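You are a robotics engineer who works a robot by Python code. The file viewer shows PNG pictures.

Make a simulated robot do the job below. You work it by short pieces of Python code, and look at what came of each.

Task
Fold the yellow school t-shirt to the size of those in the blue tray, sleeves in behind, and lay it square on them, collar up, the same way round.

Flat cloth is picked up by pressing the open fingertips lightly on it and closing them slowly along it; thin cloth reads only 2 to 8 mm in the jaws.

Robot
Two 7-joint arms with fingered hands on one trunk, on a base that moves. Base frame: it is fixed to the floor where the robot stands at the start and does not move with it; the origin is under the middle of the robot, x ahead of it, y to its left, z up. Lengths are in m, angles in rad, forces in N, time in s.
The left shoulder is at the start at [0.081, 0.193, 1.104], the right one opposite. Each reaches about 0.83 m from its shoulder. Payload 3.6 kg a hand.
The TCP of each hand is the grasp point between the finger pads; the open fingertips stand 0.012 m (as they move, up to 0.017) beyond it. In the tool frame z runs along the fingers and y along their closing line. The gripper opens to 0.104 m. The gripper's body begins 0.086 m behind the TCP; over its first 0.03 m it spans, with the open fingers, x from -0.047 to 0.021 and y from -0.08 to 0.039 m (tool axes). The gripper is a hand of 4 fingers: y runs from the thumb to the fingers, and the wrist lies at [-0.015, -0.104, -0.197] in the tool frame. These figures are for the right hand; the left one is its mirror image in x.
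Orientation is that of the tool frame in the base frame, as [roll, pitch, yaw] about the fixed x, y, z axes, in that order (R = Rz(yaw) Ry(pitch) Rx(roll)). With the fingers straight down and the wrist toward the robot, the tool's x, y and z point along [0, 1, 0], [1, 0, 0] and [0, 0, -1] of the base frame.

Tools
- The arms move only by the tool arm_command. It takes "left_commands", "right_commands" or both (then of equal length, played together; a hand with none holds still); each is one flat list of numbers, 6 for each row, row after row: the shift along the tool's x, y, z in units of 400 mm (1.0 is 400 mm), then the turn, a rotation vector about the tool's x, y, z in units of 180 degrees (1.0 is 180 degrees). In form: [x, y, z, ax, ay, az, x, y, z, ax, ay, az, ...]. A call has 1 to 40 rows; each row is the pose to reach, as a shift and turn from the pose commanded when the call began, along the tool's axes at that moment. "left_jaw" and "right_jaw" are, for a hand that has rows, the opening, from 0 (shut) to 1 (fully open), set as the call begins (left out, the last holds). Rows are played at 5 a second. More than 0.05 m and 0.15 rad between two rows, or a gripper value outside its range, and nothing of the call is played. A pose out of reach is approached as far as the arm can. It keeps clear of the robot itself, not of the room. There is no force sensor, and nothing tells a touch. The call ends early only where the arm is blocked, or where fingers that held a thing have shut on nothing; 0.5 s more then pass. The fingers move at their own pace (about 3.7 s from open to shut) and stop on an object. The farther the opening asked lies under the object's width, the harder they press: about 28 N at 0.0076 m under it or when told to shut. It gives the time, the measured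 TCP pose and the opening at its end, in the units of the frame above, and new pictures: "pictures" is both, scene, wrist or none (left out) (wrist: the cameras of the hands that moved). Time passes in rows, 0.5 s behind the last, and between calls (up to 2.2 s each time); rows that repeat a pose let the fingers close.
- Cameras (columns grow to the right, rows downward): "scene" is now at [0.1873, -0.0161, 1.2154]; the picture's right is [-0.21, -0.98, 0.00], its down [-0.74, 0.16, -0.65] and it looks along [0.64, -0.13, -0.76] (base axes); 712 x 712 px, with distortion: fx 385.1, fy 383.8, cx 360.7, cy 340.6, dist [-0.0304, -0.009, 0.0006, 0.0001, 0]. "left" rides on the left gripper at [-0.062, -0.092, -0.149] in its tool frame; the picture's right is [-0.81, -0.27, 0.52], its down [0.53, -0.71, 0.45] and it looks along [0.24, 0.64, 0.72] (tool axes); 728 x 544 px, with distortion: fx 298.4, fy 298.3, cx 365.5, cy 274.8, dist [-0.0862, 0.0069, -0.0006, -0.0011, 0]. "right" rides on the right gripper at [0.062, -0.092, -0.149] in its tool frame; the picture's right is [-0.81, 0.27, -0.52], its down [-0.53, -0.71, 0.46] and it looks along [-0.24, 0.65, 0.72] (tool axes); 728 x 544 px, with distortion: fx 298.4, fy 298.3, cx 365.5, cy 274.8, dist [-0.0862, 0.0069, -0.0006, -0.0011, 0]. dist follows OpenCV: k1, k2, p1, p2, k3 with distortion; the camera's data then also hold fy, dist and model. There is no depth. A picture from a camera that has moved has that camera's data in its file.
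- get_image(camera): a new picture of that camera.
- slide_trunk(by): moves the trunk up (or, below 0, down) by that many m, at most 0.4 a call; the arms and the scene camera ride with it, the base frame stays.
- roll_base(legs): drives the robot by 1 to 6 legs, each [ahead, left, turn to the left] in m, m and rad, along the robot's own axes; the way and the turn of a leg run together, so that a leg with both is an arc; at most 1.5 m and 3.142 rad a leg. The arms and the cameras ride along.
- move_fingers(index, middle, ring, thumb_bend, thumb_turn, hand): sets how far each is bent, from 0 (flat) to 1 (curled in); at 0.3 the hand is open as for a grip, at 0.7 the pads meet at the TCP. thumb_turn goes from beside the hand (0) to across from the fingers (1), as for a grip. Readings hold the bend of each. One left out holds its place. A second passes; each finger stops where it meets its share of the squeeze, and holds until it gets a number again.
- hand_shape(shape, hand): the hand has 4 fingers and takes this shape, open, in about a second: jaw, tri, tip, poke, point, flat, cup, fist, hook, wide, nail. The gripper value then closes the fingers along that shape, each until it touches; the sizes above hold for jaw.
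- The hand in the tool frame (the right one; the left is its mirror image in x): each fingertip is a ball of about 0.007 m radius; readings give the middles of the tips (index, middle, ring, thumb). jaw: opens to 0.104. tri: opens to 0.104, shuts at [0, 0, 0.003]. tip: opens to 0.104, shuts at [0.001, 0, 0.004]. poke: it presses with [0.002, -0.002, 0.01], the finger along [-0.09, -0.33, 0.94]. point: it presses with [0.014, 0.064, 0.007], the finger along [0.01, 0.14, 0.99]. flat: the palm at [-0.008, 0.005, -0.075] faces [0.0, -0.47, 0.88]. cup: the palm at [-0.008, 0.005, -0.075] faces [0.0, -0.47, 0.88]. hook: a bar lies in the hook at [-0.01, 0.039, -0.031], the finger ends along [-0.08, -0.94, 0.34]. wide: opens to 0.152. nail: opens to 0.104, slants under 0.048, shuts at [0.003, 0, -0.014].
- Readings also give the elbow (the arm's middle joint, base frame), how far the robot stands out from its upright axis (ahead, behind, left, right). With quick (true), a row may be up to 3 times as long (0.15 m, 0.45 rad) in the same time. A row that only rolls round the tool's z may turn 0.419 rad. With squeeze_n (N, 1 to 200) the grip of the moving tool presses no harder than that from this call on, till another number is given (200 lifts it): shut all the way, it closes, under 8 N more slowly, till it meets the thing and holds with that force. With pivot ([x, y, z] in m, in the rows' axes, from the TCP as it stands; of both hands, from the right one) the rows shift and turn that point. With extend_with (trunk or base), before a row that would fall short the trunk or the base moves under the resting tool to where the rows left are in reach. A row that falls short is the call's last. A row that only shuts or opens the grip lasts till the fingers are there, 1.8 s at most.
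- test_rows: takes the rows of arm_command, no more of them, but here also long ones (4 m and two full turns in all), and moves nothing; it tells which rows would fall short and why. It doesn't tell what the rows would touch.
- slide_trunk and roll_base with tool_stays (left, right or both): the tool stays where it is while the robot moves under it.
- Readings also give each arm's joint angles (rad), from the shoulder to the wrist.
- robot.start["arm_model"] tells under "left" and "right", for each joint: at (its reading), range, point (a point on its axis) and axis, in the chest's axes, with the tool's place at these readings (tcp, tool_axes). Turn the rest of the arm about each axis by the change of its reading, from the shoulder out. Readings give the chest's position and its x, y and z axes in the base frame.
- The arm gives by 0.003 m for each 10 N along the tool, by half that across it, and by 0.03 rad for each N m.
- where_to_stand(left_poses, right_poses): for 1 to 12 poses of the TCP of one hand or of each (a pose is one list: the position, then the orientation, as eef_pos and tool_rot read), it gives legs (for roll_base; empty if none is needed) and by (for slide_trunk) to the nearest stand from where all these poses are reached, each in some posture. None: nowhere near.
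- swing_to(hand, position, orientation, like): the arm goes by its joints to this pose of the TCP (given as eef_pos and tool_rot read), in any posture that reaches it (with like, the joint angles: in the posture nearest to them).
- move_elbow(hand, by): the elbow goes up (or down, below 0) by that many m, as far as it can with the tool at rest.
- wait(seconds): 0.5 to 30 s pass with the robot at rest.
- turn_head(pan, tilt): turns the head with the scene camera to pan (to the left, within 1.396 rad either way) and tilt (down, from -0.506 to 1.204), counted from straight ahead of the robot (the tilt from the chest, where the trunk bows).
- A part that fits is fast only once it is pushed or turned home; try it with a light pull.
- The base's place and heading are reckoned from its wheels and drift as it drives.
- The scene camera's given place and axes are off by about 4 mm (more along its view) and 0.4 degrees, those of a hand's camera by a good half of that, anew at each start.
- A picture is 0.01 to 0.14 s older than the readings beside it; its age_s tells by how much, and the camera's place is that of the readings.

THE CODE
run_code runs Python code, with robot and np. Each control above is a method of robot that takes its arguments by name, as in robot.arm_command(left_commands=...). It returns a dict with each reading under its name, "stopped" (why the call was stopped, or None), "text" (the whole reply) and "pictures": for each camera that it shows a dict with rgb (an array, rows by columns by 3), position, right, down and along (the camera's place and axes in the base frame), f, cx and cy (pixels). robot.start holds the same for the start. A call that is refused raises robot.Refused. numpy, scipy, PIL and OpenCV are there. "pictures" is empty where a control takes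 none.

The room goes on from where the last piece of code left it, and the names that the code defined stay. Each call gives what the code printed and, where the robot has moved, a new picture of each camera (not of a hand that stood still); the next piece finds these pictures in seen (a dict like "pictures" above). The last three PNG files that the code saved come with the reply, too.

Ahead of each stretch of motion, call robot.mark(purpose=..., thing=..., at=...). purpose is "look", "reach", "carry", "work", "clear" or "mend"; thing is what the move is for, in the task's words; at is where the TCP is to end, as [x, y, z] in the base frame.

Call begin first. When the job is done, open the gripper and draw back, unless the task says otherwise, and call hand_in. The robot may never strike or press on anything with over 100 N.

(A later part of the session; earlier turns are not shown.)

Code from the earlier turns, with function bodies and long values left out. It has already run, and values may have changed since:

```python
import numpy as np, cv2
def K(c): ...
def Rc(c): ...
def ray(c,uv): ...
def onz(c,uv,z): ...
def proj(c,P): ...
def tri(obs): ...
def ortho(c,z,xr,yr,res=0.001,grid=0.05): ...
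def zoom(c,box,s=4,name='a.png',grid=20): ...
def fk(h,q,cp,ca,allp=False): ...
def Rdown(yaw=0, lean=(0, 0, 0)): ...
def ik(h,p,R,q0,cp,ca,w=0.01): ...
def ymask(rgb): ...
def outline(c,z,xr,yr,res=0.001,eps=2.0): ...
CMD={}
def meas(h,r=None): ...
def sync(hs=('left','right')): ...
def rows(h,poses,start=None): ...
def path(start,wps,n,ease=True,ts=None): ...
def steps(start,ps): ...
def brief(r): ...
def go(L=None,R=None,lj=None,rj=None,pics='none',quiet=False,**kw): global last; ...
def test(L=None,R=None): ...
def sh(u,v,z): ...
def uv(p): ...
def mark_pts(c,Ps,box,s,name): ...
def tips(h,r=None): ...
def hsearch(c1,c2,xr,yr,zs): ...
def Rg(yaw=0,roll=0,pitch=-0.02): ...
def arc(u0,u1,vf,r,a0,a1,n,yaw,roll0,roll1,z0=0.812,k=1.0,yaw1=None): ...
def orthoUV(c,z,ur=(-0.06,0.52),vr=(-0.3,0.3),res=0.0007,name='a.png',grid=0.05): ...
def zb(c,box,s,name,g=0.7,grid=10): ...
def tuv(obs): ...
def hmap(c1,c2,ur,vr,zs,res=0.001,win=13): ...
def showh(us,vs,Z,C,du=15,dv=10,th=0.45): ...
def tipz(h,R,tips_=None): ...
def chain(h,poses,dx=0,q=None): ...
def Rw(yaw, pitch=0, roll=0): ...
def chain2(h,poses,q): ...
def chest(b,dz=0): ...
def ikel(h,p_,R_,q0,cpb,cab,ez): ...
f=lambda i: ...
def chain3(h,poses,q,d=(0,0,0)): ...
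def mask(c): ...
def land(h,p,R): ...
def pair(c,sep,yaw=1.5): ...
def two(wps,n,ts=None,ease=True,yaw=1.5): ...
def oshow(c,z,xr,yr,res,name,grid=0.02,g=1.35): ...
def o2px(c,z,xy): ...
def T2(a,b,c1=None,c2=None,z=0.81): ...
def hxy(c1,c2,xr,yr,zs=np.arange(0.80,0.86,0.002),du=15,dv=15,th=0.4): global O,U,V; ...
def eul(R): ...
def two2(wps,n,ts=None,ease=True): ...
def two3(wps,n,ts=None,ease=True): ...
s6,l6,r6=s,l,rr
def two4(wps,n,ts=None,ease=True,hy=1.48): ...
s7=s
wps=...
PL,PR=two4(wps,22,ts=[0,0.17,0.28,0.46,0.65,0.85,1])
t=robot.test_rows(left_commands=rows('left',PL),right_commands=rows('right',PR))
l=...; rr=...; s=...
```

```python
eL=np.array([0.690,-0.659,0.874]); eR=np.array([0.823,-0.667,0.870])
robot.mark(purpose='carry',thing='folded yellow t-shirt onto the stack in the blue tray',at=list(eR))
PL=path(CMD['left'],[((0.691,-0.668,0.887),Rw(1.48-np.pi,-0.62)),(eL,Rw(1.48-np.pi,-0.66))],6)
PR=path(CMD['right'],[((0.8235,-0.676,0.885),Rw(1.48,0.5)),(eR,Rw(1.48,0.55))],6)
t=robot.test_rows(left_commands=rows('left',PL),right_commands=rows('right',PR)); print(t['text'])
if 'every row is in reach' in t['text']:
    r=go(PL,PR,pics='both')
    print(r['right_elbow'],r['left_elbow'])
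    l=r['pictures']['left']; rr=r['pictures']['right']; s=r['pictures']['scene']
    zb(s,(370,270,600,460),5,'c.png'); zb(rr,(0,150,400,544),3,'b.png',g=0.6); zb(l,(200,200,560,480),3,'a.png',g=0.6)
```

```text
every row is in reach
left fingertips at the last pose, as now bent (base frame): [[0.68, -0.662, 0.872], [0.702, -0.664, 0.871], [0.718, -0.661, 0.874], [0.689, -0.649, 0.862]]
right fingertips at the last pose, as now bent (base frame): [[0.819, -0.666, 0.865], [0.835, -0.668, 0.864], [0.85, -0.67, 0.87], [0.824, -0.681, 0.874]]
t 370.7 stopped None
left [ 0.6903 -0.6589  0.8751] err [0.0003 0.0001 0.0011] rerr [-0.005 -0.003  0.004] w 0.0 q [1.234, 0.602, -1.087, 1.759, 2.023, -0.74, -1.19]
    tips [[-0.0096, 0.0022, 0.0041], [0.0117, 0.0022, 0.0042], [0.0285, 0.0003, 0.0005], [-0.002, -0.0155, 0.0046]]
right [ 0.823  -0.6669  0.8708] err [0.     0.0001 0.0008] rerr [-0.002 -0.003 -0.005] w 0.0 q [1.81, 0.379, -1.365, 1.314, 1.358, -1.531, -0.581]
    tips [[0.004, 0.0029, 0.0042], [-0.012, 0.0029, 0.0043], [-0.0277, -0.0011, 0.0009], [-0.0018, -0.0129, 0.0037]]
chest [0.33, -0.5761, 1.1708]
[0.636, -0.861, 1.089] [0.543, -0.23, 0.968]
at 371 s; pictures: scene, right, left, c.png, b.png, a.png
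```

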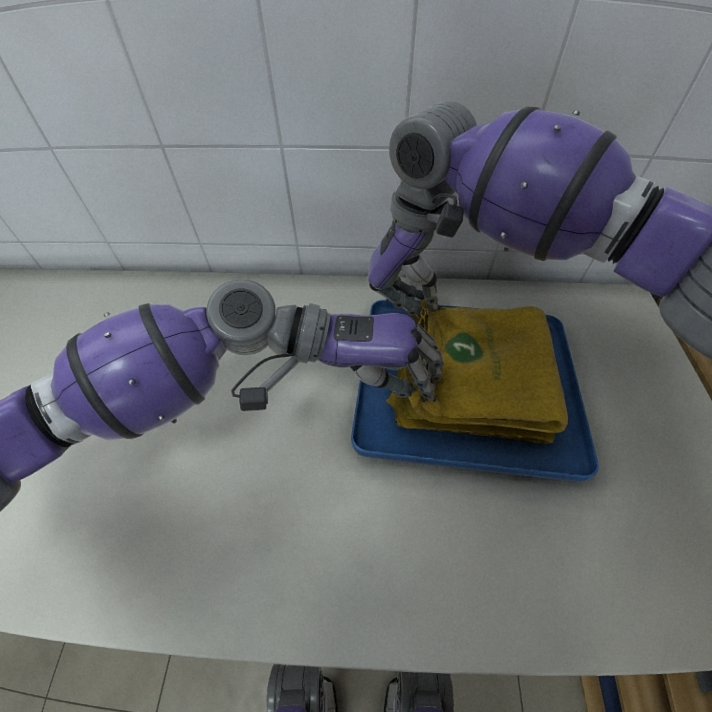

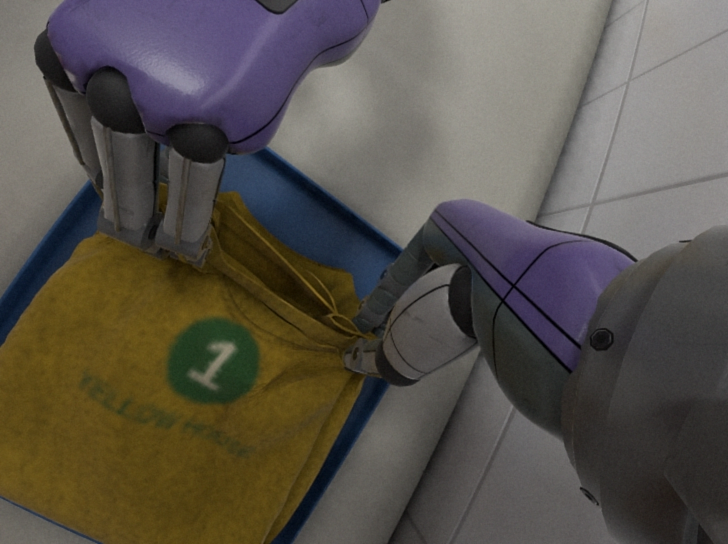

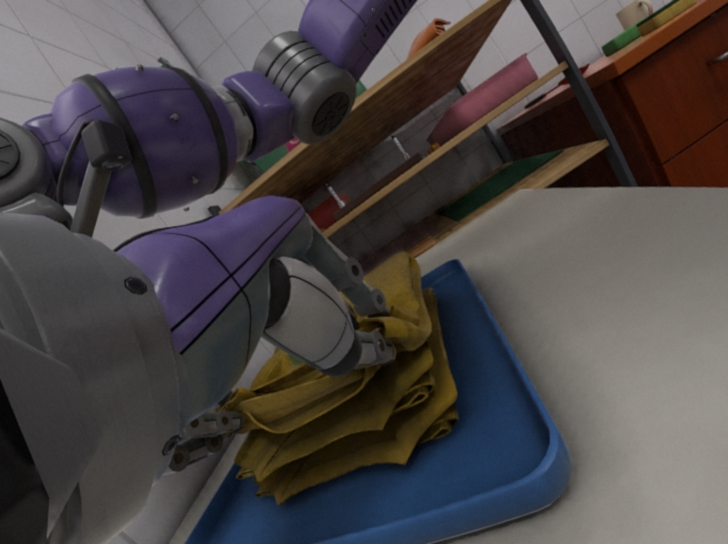

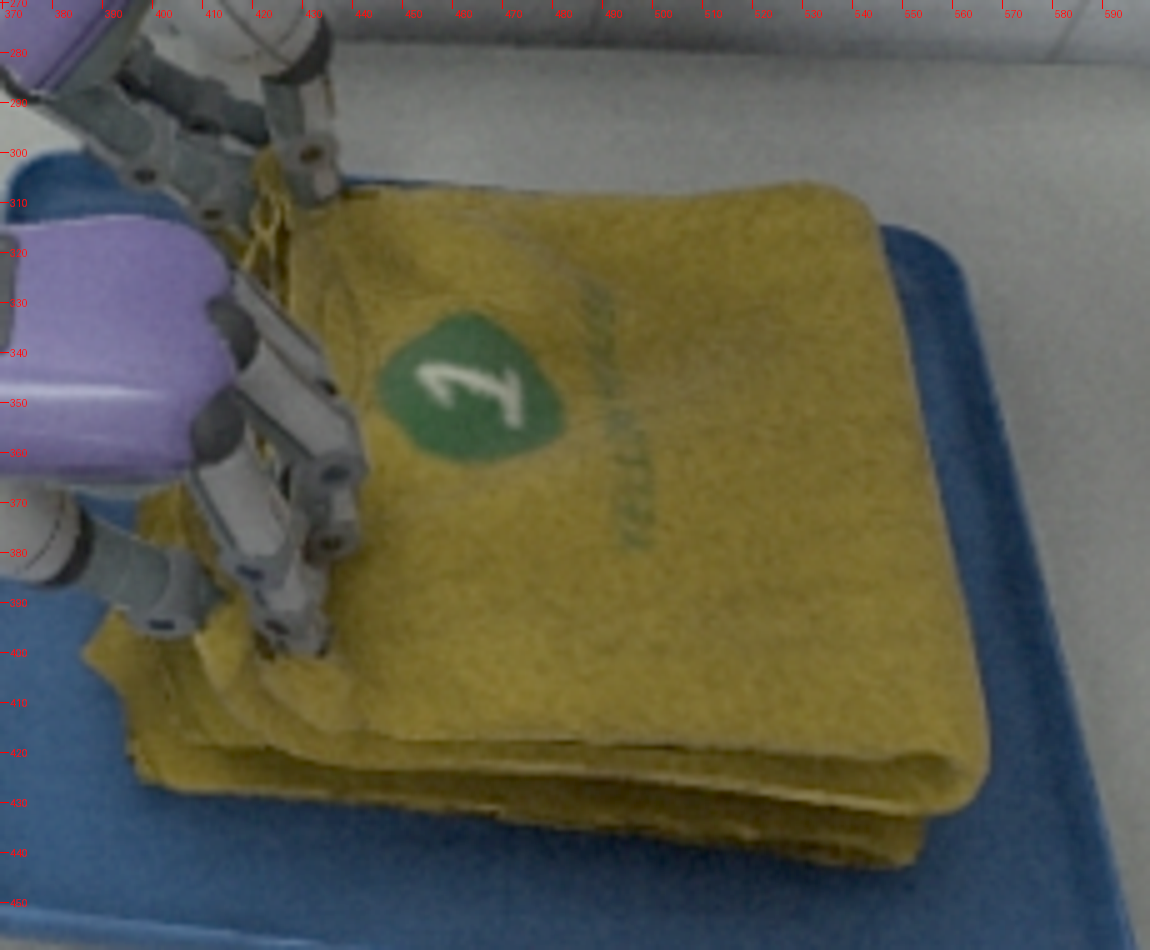

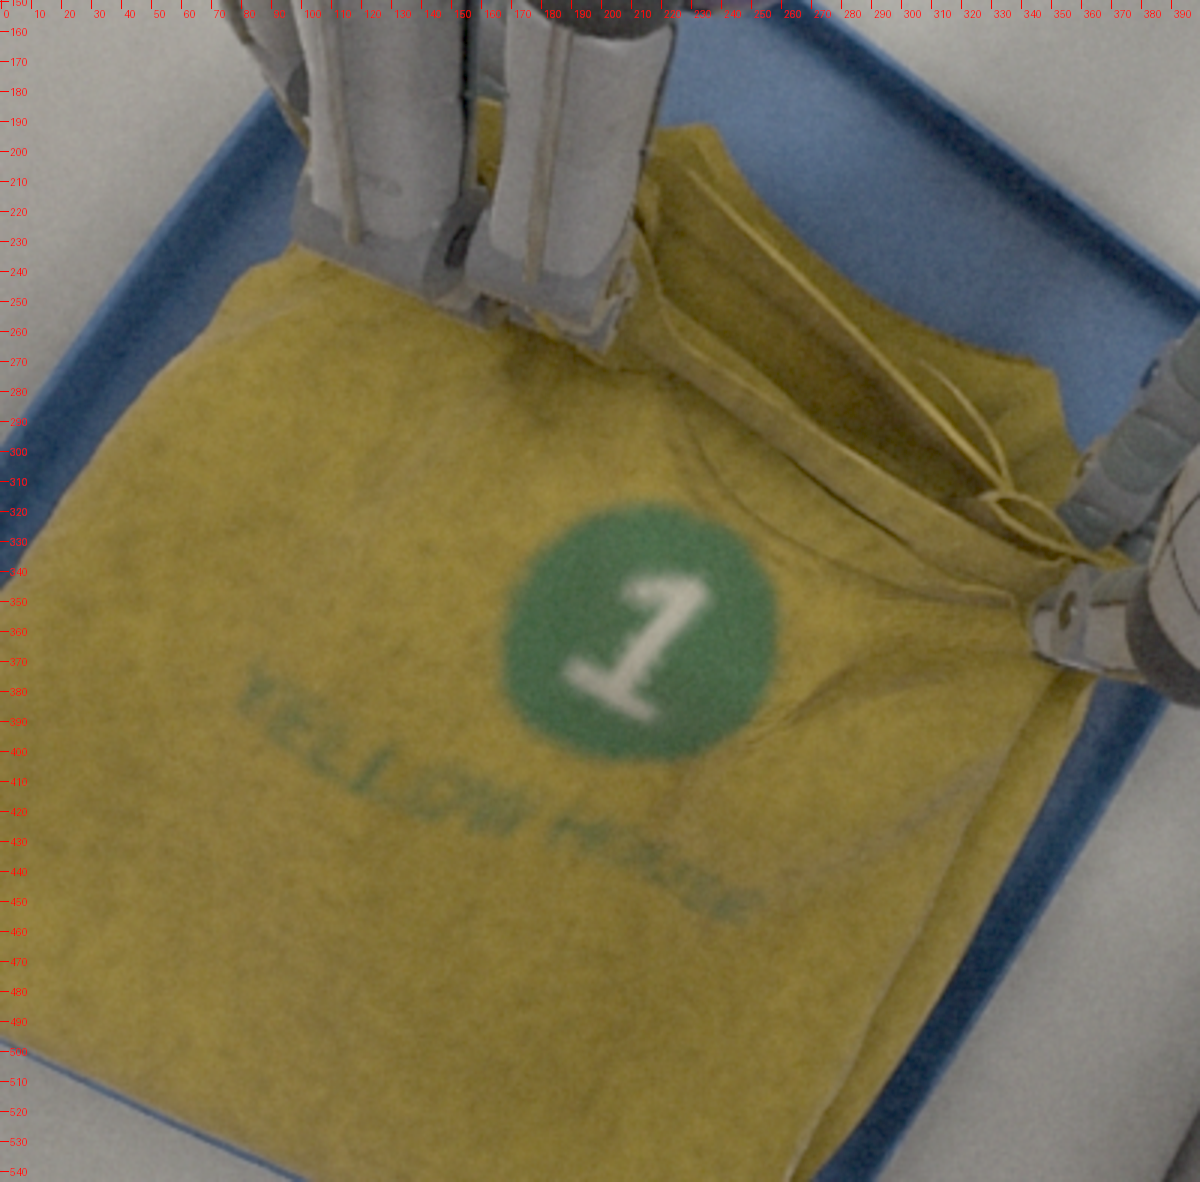

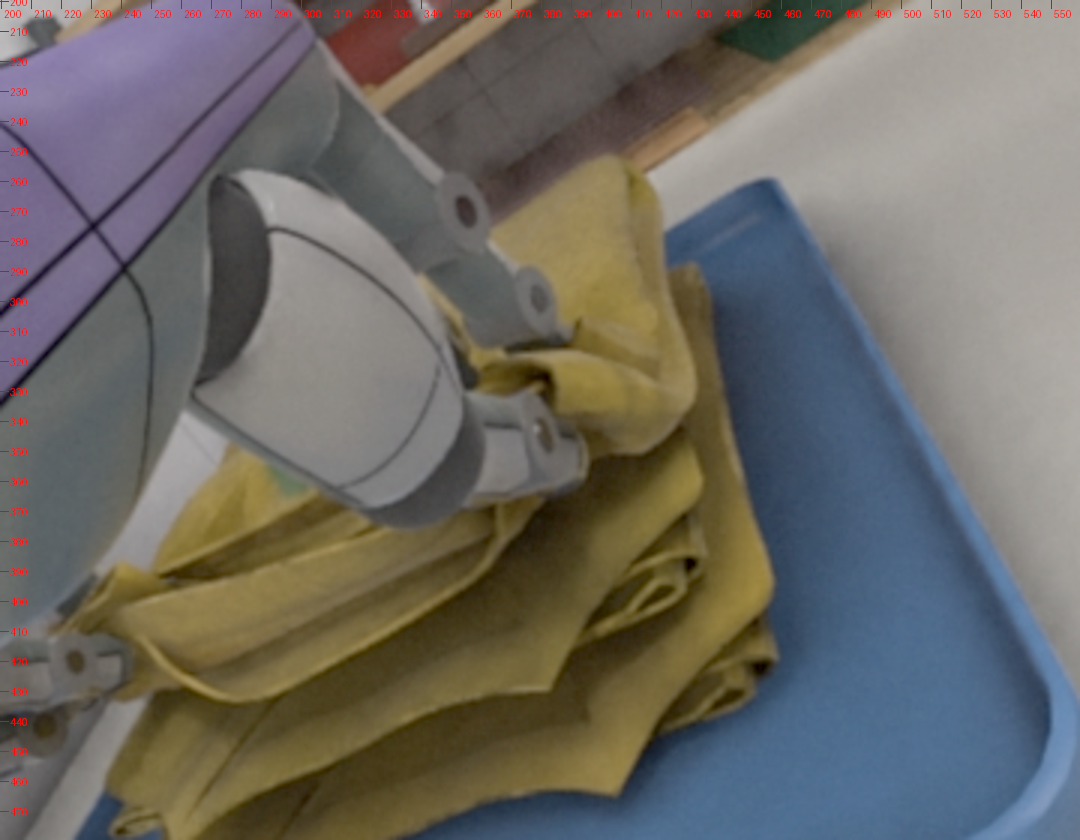

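```python
print('near fold',tri([(s,(566,423)),(l,(411,255))]))
print('far fold',onz(s,(540,309),0.8635))
print('badge',tri([(s,(464,347)),(rr,(213,361))]))
oshow(s,0.868,(0.6,0.93),(-0.92,-0.55),0.0004,'o.png',grid=0.02)
oshow(rr,0.868,(0.6,0.93),(-0.92,-0.55),0.0004,'o2.png',grid=0.02,g=1.7)
```

```text
near fold (array([ 0.6444, -0.8169,  0.8672]), [0.001, 0.001])
far fold [ 0.8294 -0.8435  0.8635]
badge (array([ 0.753 , -0.7154,  0.8733]), [0.0004, 0.0004])
at 371 s; pictures: o.png, o2.png
```

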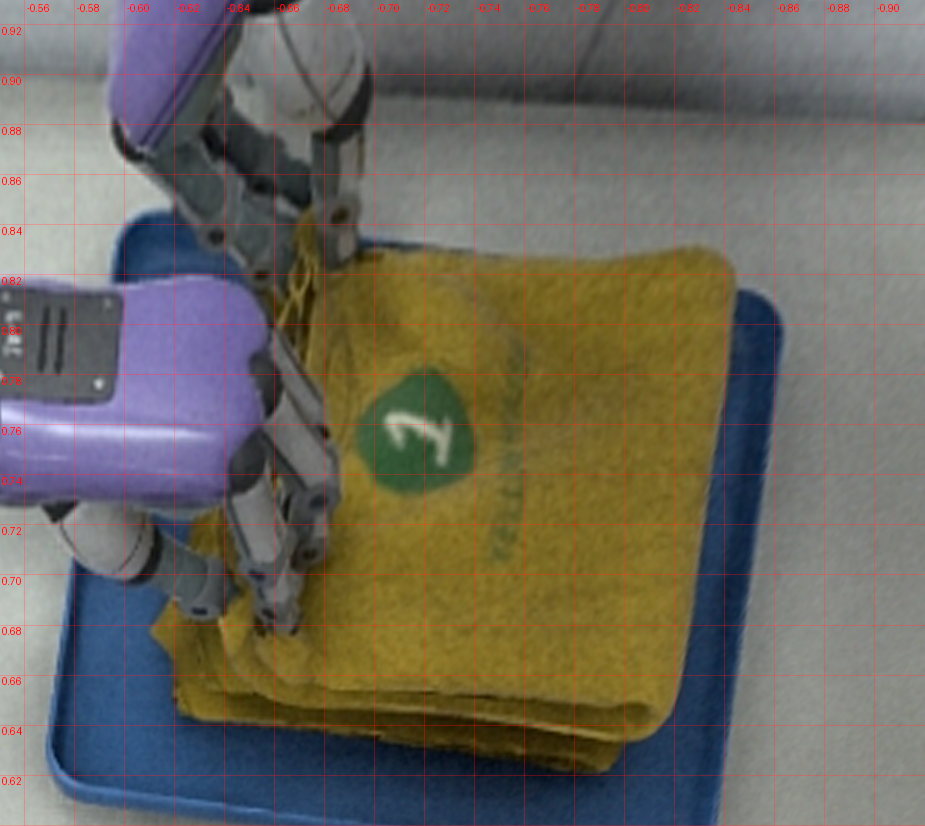

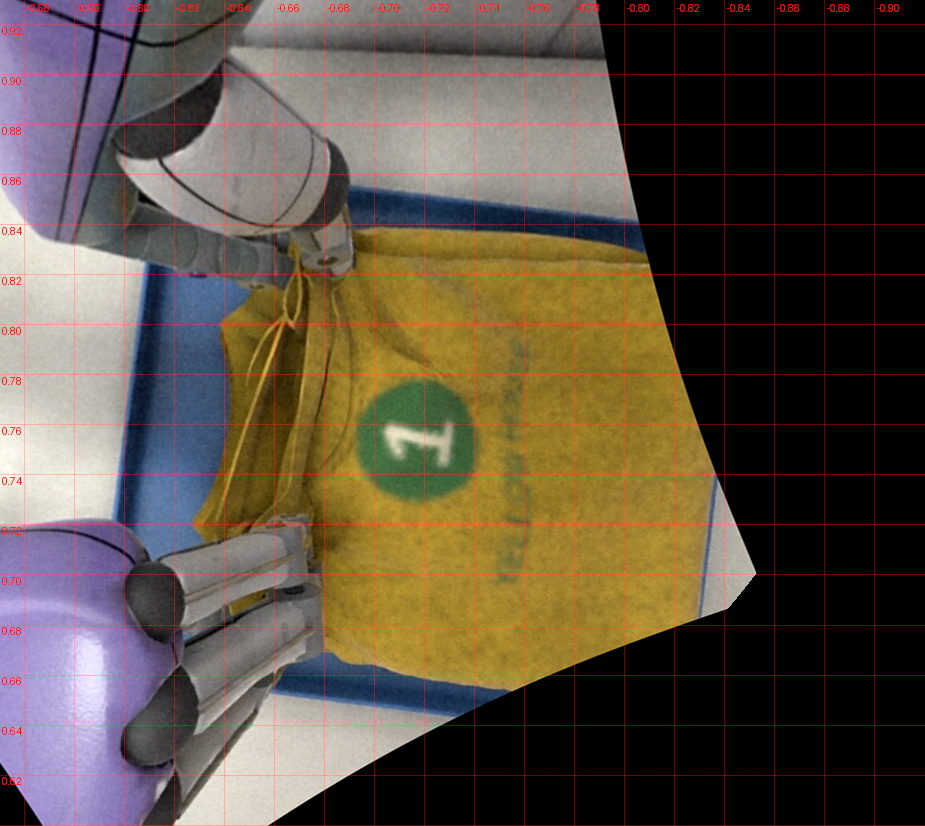

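```python
RLe=Rw(1.48-np.pi,-0.66); RRe=Rw(1.48,0.55)
hL=eL+[0.004,0.105,0.065]; hR=eR+[0.004,0.10,0.07]
PL=[(eL+[0,-0.002,0.001],RLe),(eL+[0,-0.003,0.002],RLe),(eL+[0,-0.003,0.003],RLe)]
PL+=path(PL[-1],[(eL+[0.002,0.025,0.009],RLe),(eL+[0.003,0.06,0.025],Rw(1.48-np.pi,-0.6)),(hL,Rw(1.48-np.pi,-0.45))],12)
PR=[(eR+[0,-0.001,0.002],RRe),(eR+[0,-0.002,0.004],RRe),(eR+[0,-0.002,0.006],RRe)]
PR+=path(PR[-1],[(eR+[0.002,0.025,0.014],RRe),(eR+[0.003,0.06,0.032],Rw(1.48,0.48)),(hR,Rw(1.48,0.3))],12)
t=robot.test_rows(left_commands=rows('left',PL),right_commands=rows('right',PR)); print(t['text'])
if 'every row is in reach' in t['text']:
    robot.mark(purpose='clear',thing='folded yellow t-shirt',at=list(hR))
    r=go(PL,PR,lj=0.36,rj=0.36,pics='both')
    l=r['pictures']['left']; rr=r['pictures']['right']; s=r['pictures']['scene']
    zb(s,(360,280,600,460),5,'c.png'); zb(rr,(0,250,400,544),3,'b.png',g=0.6); zb(l,(260,200,560,480),3,'a.png',g=0.6)
```

```text
every row is in reach
left fingertips at the last pose, as now bent (base frame): [[0.684, -0.556, 0.936], [0.706, -0.558, 0.935], [0.722, -0.556, 0.939], [0.693, -0.541, 0.929]]
right fingertips at the last pose, as now bent (base frame): [[0.823, -0.565, 0.935], [0.839, -0.566, 0.934], [0.854, -0.57, 0.939], [0.827, -0.581, 0.94]]
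t 374.5 stopped None
left [ 0.6938 -0.5536  0.9393] err [-0.0002  0.0004  0.0003] rerr [-0.004 -0.002  0.005] w 0.0377 q [1.417, 0.887, -1.037, 1.951, 2.023, -0.927, -0.953]
    tips [[-0.0052, 0.0252, 0.0048], [0.0115, 0.0263, 0.0048], [0.0286, 0.0261, 0.0001], [0.0003, -0.0268, 0.0028]]
right [ 0.8271 -0.5665  0.94  ] err [0.0001 0.0005 0.    ] rerr [ 0.002  0.005 -0.003] w 0.037 q [1.866, 0.25, -1.229, 1.265, 1.468, -1.482, -0.524]
    tips [[0.0063, 0.0258, 0.0037], [-0.0109, 0.0264, 0.0036], [-0.028, 0.0252, -0.0008], [0.0001, -0.0265, 0.0031]]
chest [0.3302, -0.5763, 1.1704]
at 374 s; pictures: scene, right, left, c.png, b.png, a.png
```

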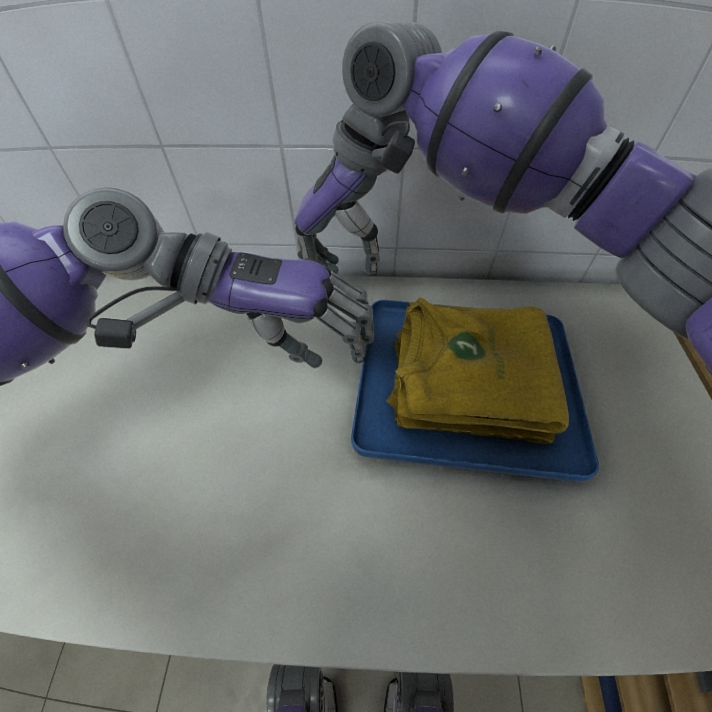

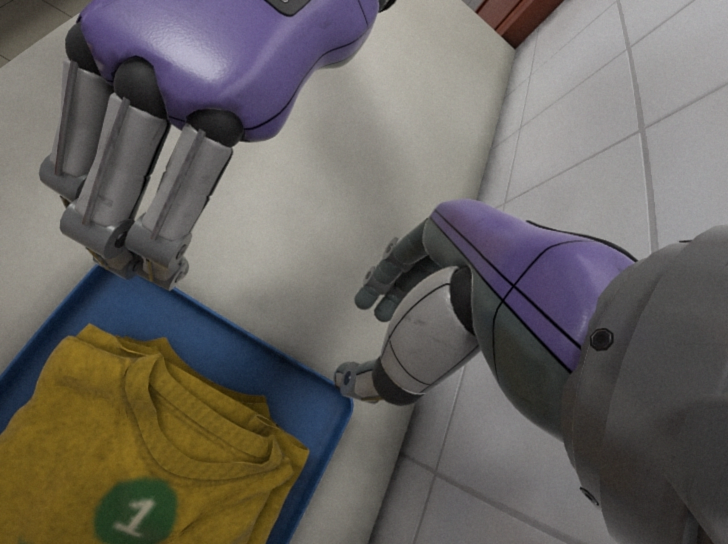

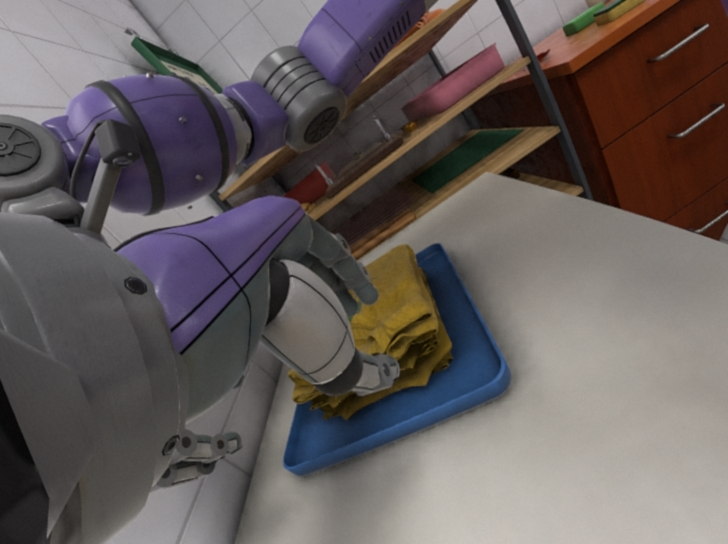

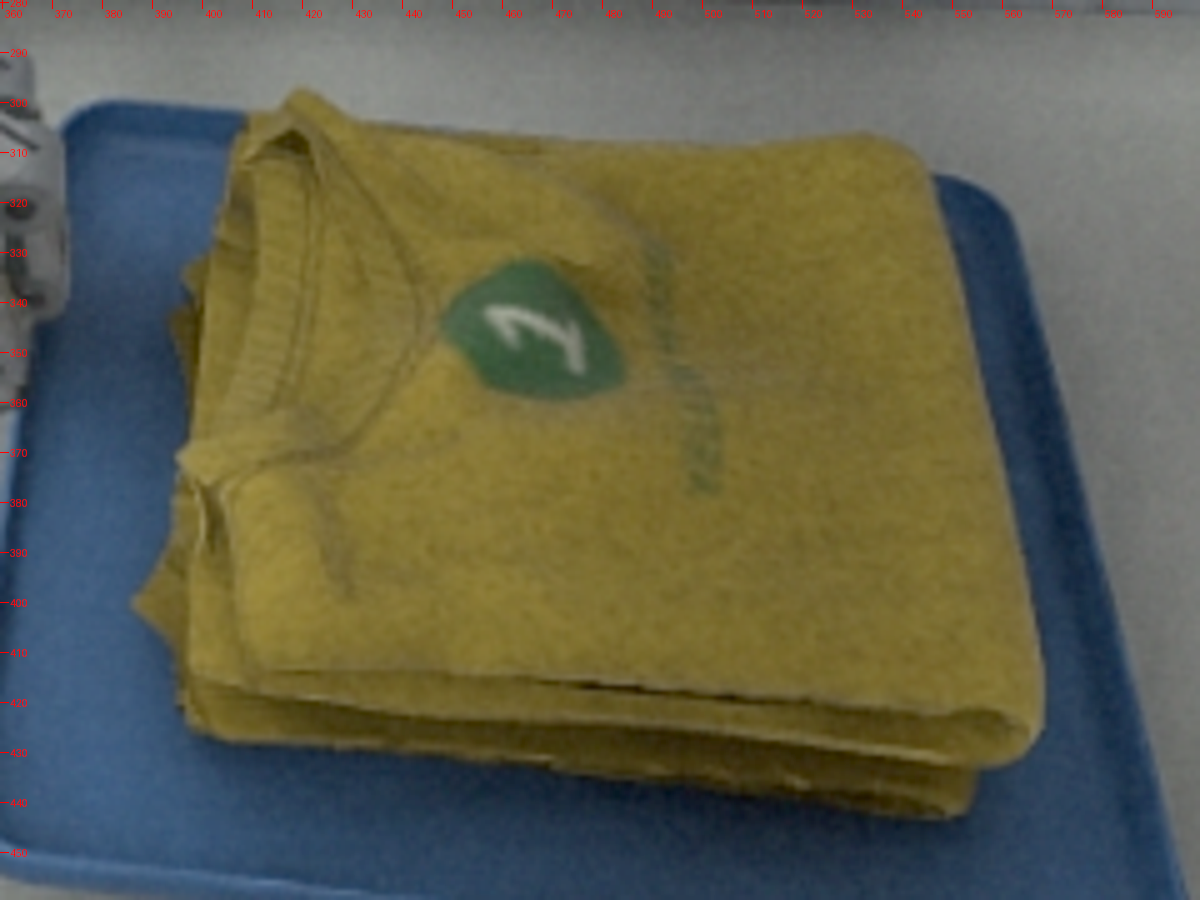

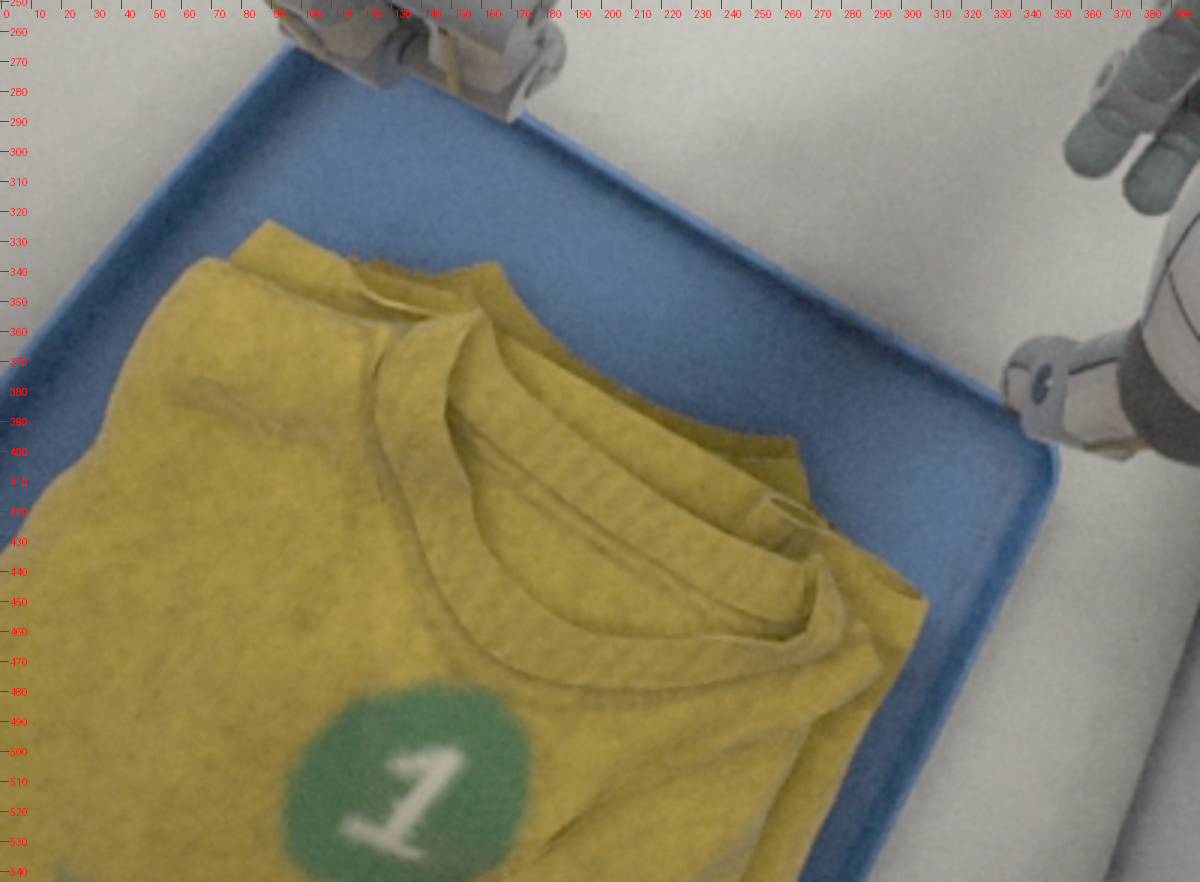

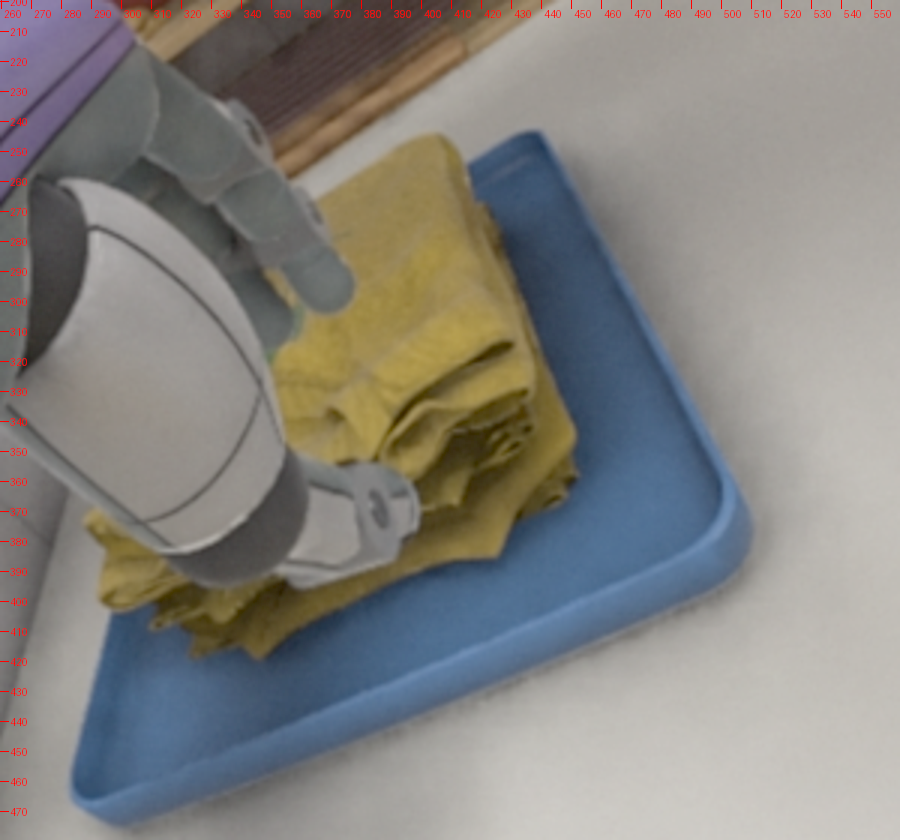

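```python
s8,l8,r8=s,l,rr
P={}
for nm,o in [('near fold',[(s,(567,422)),(l,(407,246))]),('near hem',[(s,(398,414)),(rr,(89,323)),(l,(436,331))]),('near sh',[(s,(409,413)),(rr,(69,336)),(l,(430,314))]),
  ('near neck',[(s,(395,371)),(rr,(159,353))]),('far neck',[(s,(418,306)),(rr,(273,436))]),('far sh',[(s,(420,297)),(rr,(293,471))]),('far hem',[(s,(409,302)),(rr,(309,450))]),('badge',[(s,(466,346)),(rr,(135,516))]),
  ('stack low near neck',[(s,(386,400)),(l,(426,385))]),('stack top far neck',[(s,(396,334)),(rr,(264,396))])]:
    P[nm]=tri(o)[0]; print(nm,tri(o))
print('far fold',onz(s,(541,309),0.8635))
oshow(s,0.868,(0.6,0.9),(-0.89,-0.57),0.0003,'o.png',grid=0.02)
oshow(rr,0.868,(0.6,0.9),(-0.89,-0.57),0.0003,'o2.png',grid=0.02,g=1.7)
hxy(s,rr,(0.64,0.85),(-0.75,-0.61),zs=np.arange(0.81,0.91,0.002),du=10,dv=10)
```

```text
near fold (array([ 0.6464, -0.8197,  0.864 ]), [0.0015, 0.0015])
near hem (array([ 0.6675, -0.6259,  0.8545]), [0.0015, 0.0008, 0.001])
near sh (array([ 0.664 , -0.638 ,  0.8646]), [0.0019, 0.0011, 0.0014])
near neck (array([ 0.7206, -0.6246,  0.8666]), [0.0008, 0.0008])
far neck (array([ 0.8128, -0.6532,  0.8875]), [0.0069, 0.0069])
far sh (array([ 0.8374, -0.6657,  0.8809]), [0.0007, 0.0007])
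far hem (array([ 0.8513, -0.6538,  0.8565]), [0.0004, 0.0004])
badge (array([ 0.7546, -0.7195,  0.8736]), [0.0009, 0.0009])
stack low near neck (array([ 0.7069, -0.6143,  0.8163]), [0.0005, 0.0005])
stack top far neck (array([ 0.8033, -0.6306,  0.8397]), [0.0021, 0.0021])
far fold [ 0.829  -0.8447  0.8635]
      -615 -625 -635 -645 -655 -665 -675 -685 -695 -705 -715 -725 -735 -745
  845  104  104   58   56   56   52    .    .   68   50   48    .   38    .
  835   20    .   58   58   58    .    .   68   68   68    .    .    .    .
  825    .    .   58   60   62    .    .   70   70   68    .    .    .    .
  815    .   36   36   60   62   82   74   70   70   70    .    .    .   10
  805   16    .    .   60   62   80   72   70   68   70    .    .    .   10
  795   14   10   72   72   72   68   70   66   64   70   72   36    .    .
  785   56   58   58   72   72   64   64   64   66   70   72   38   36    .
  775   64   62   60   68   70   60   72   72   70   72   74    .    .    .
  765   36   58   62   66   68   60   74   72   72   76   76   74   34    .
  755   54   60   66   68   68   66   40   74   74   76   76   74   34   38
  745   48   62   68   70    .   64   40   74   74   74   74   72   70    .
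  735   32    .    .   76   76    .   68   70   74   74   74   72    .    .
  725   18   18    .   76   76   66   68   68   74   74   74   74    .   10
  715   14   16    .   78   76    .   68    .   76    .    .    .    .   82
  705   12   12   60   78   78    .   68    .    .    .    .    .   92   86
  695   10   10   40   50   50   70    .    .    .   76    .    .    .   88
  685   10    .   36   38   72   70    .    .    .    .    .    .   12   68
  675    .    .   52    .   66    .    .    .    .   96    .    .    .   70
  665    .    .   36   66   56   54   50   62   64   50    .    .    .    .
  655    .   34   34   42   42   78   50   48   50   50    .    .    .   22
  645    .    .    .   42   42   42   50   36   36   36   36    .    .   22
at 374 s; pictures: o.png, o2.png
```

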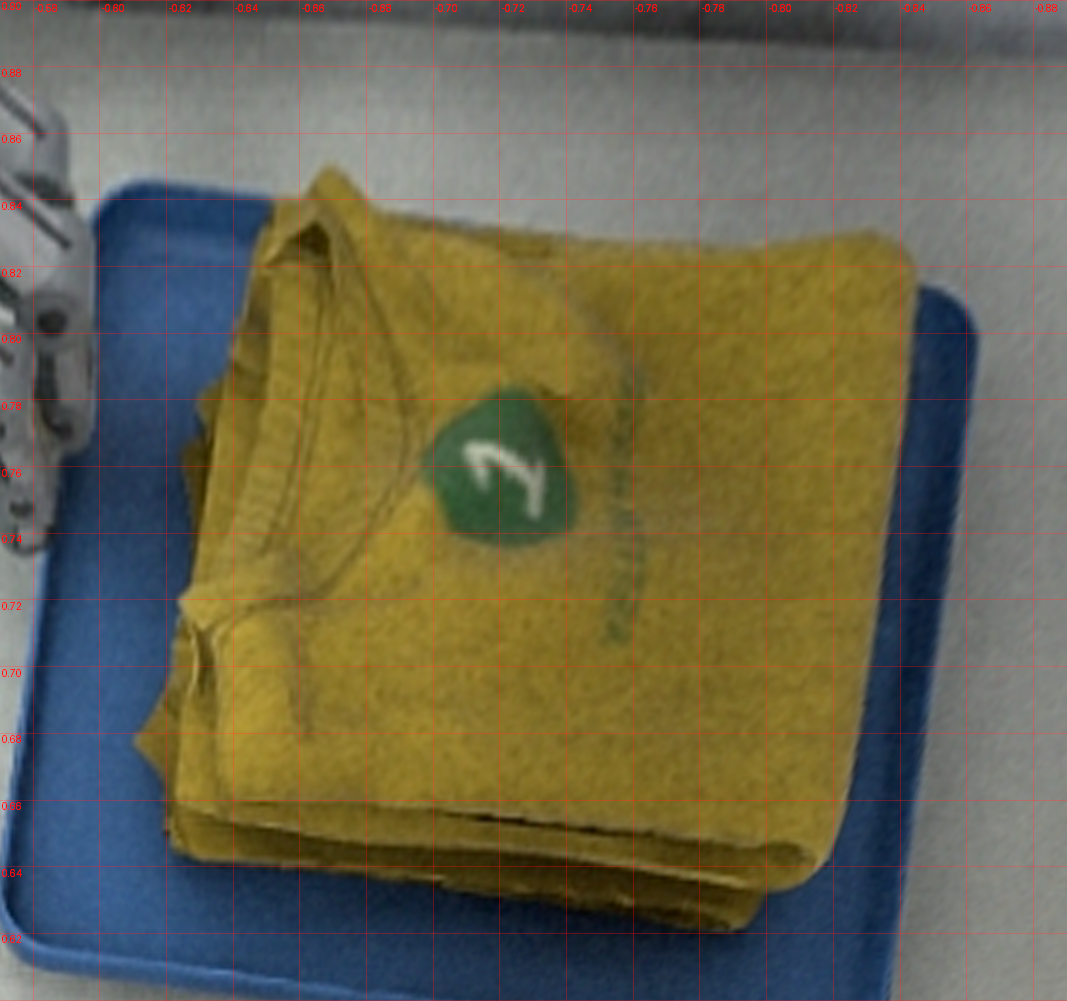

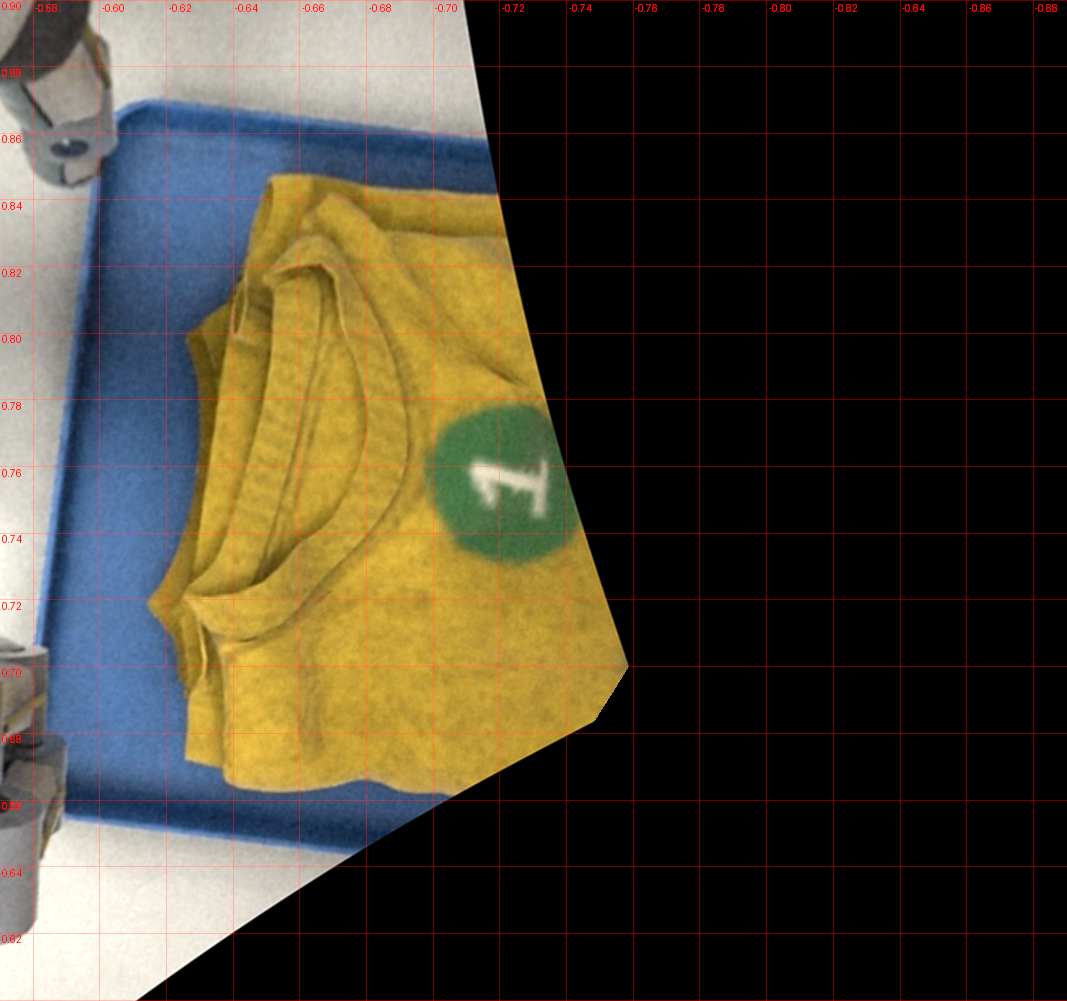

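```python
zb(s,(390,285,460,345),14,'c.png'); zb(rr,(210,380,330,520),8,'b.png',g=0.55); zb(l,(275,350,375,430),10,'a.png',g=0.5)
```

```text
at 374 s; pictures: c.png, b.png, a.png
```

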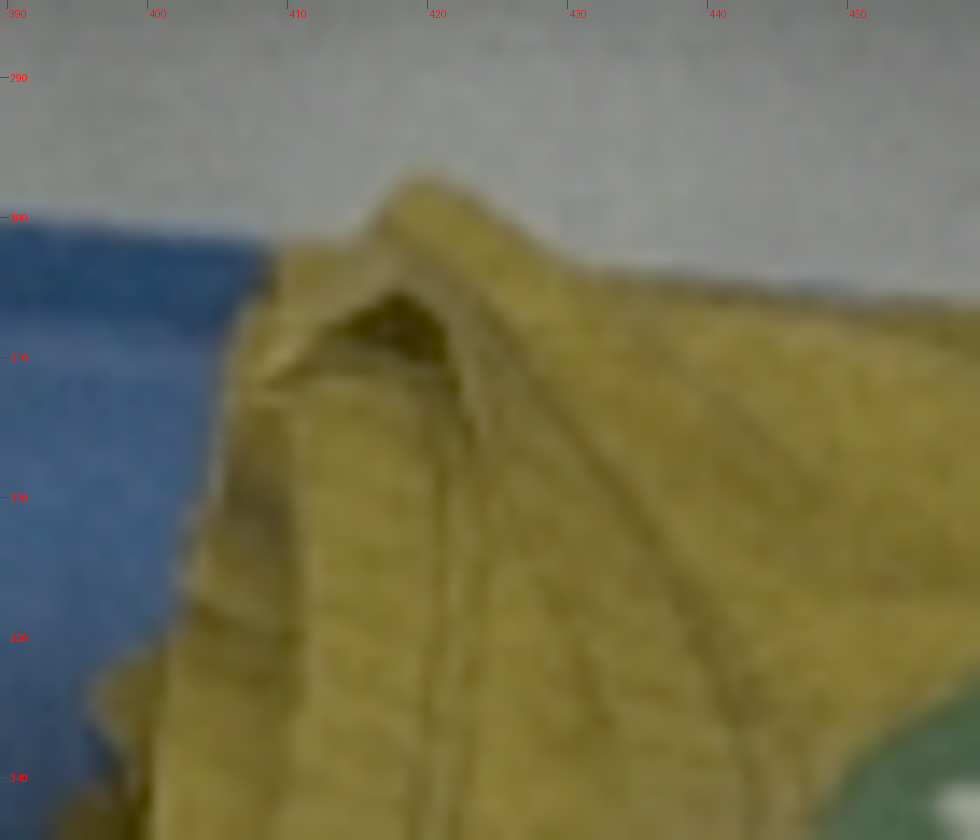

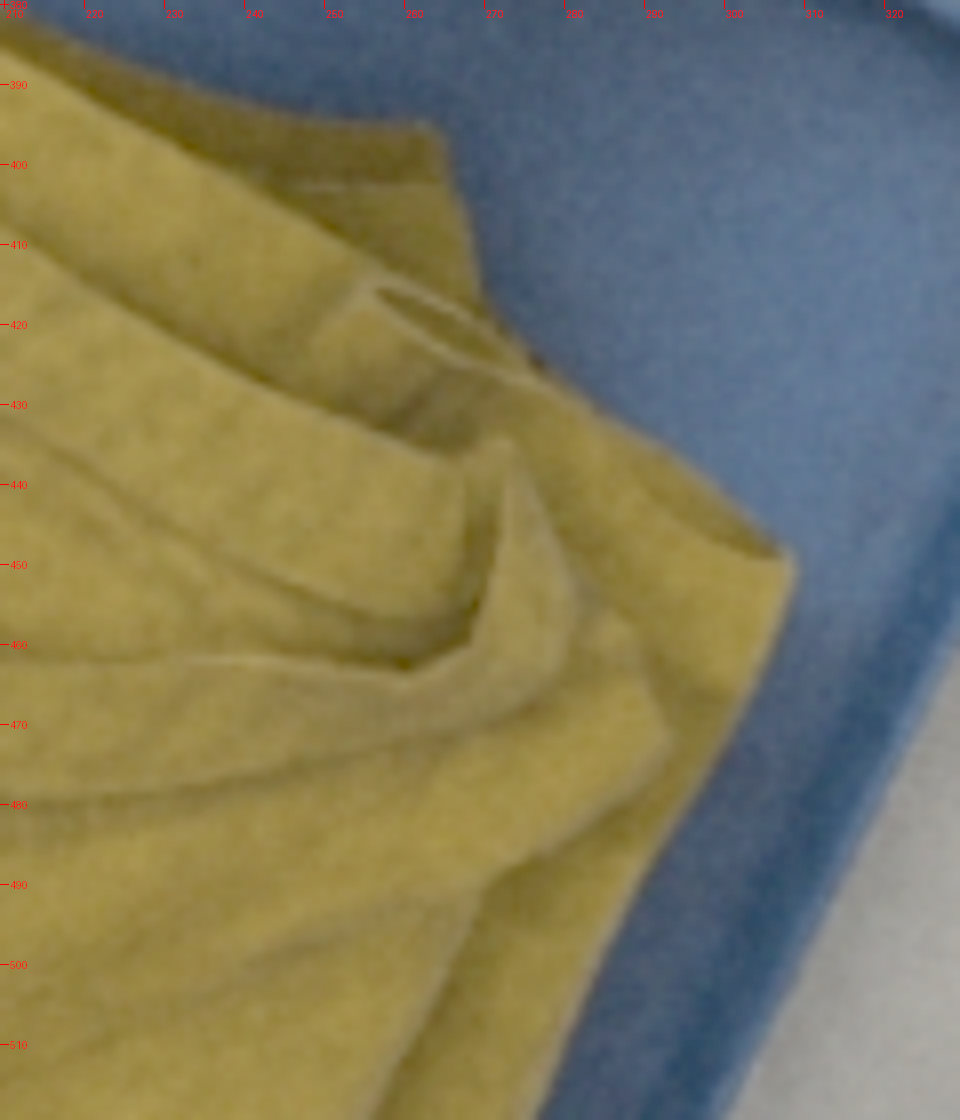

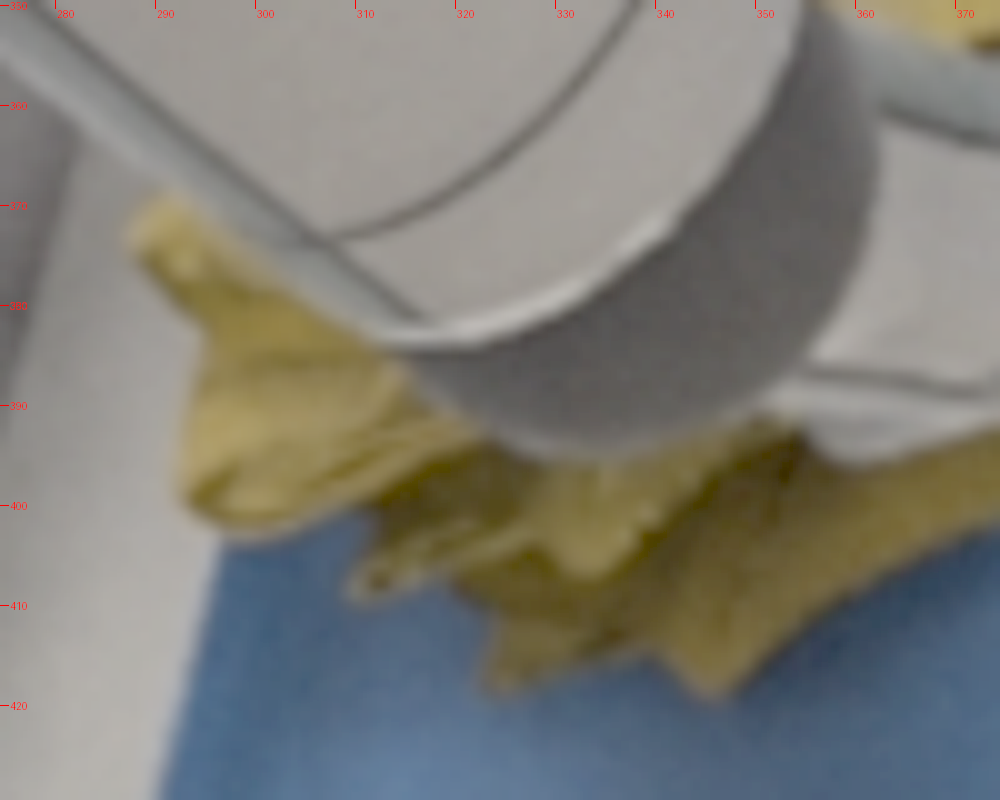

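```python
fL=np.array([0.62,-0.41,1.01]); fR=np.array([0.73,-0.55,1.04])
PL=path(CMD['left'],[(fL,Rw(-1.45,-0.25))],10)
PR=path(CMD['right'],[((0.79,-0.555,0.995),Rw(1.42,0.15)),(fR,Rw(1.33,0.0))],10)
t=robot.test_rows(left_commands=rows('left',PL),right_commands=rows('right',PR)); print(t['text'])
if 'every row is in reach' in t['text']:
    robot.mark(purpose='clear',thing='folded yellow t-shirt',at=list(fR))
    r=go(PL,PR,lj=1,rj=1,pics='both')
    print(r['right_elbow'])
    l=r['pictures']['left']; rr=r['pictures']['right']; s=r['pictures']['scene']
    zb(s,(340,280,610,490),4,'c.png')
    oshow(s,0.868,(0.6,0.9),(-0.89,-0.57),0.0003,'o.png',grid=0.02)
```

```text
every row is in reach
left fingertips at the last pose, as now bent (base frame): [[0.617, -0.436, 1.012], [0.634, -0.434, 1.012], [0.651, -0.431, 1.016], [0.617, -0.384, 1.0]]
right fingertips at the last pose, as now bent (base frame): [[0.731, -0.523, 1.036], [0.747, -0.527, 1.036], [0.764, -0.531, 1.04], [0.724, -0.576, 1.037]]
t 377.0 stopped None
left [ 0.6202 -0.41    1.0103] err [0.0002 0.     0.0003] rerr [-0.001 -0.003  0.002] w 0.0977 q [1.452, 1.522, -0.876, 2.318, 2.213, -0.956, -0.831]
    tips [[-0.006, 0.0545, 0.0044], [0.0115, 0.0581, 0.0035], [0.0281, 0.0592, 0.0], [0.0, -0.0598, 0.002]]
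right [ 0.7302 -0.55    1.0401] err [0.0002 0.     0.0001] rerr [ 0.002 -0.     0.001] w 0.0992 q [1.864, 0.504, -1.059, 1.894, 1.525, -1.365, -0.01]
    tips [[0.0055, 0.0592, 0.0037], [-0.0113, 0.0586, 0.0039], [-0.0282, 0.06, 0.0002], [-0.0001, -0.059, 0.0017]]
chest [0.3304, -0.5764, 1.1699]
[0.627, -0.901, 1.115]
at 377 s; pictures: scene, right, left, c.png, o.png
```

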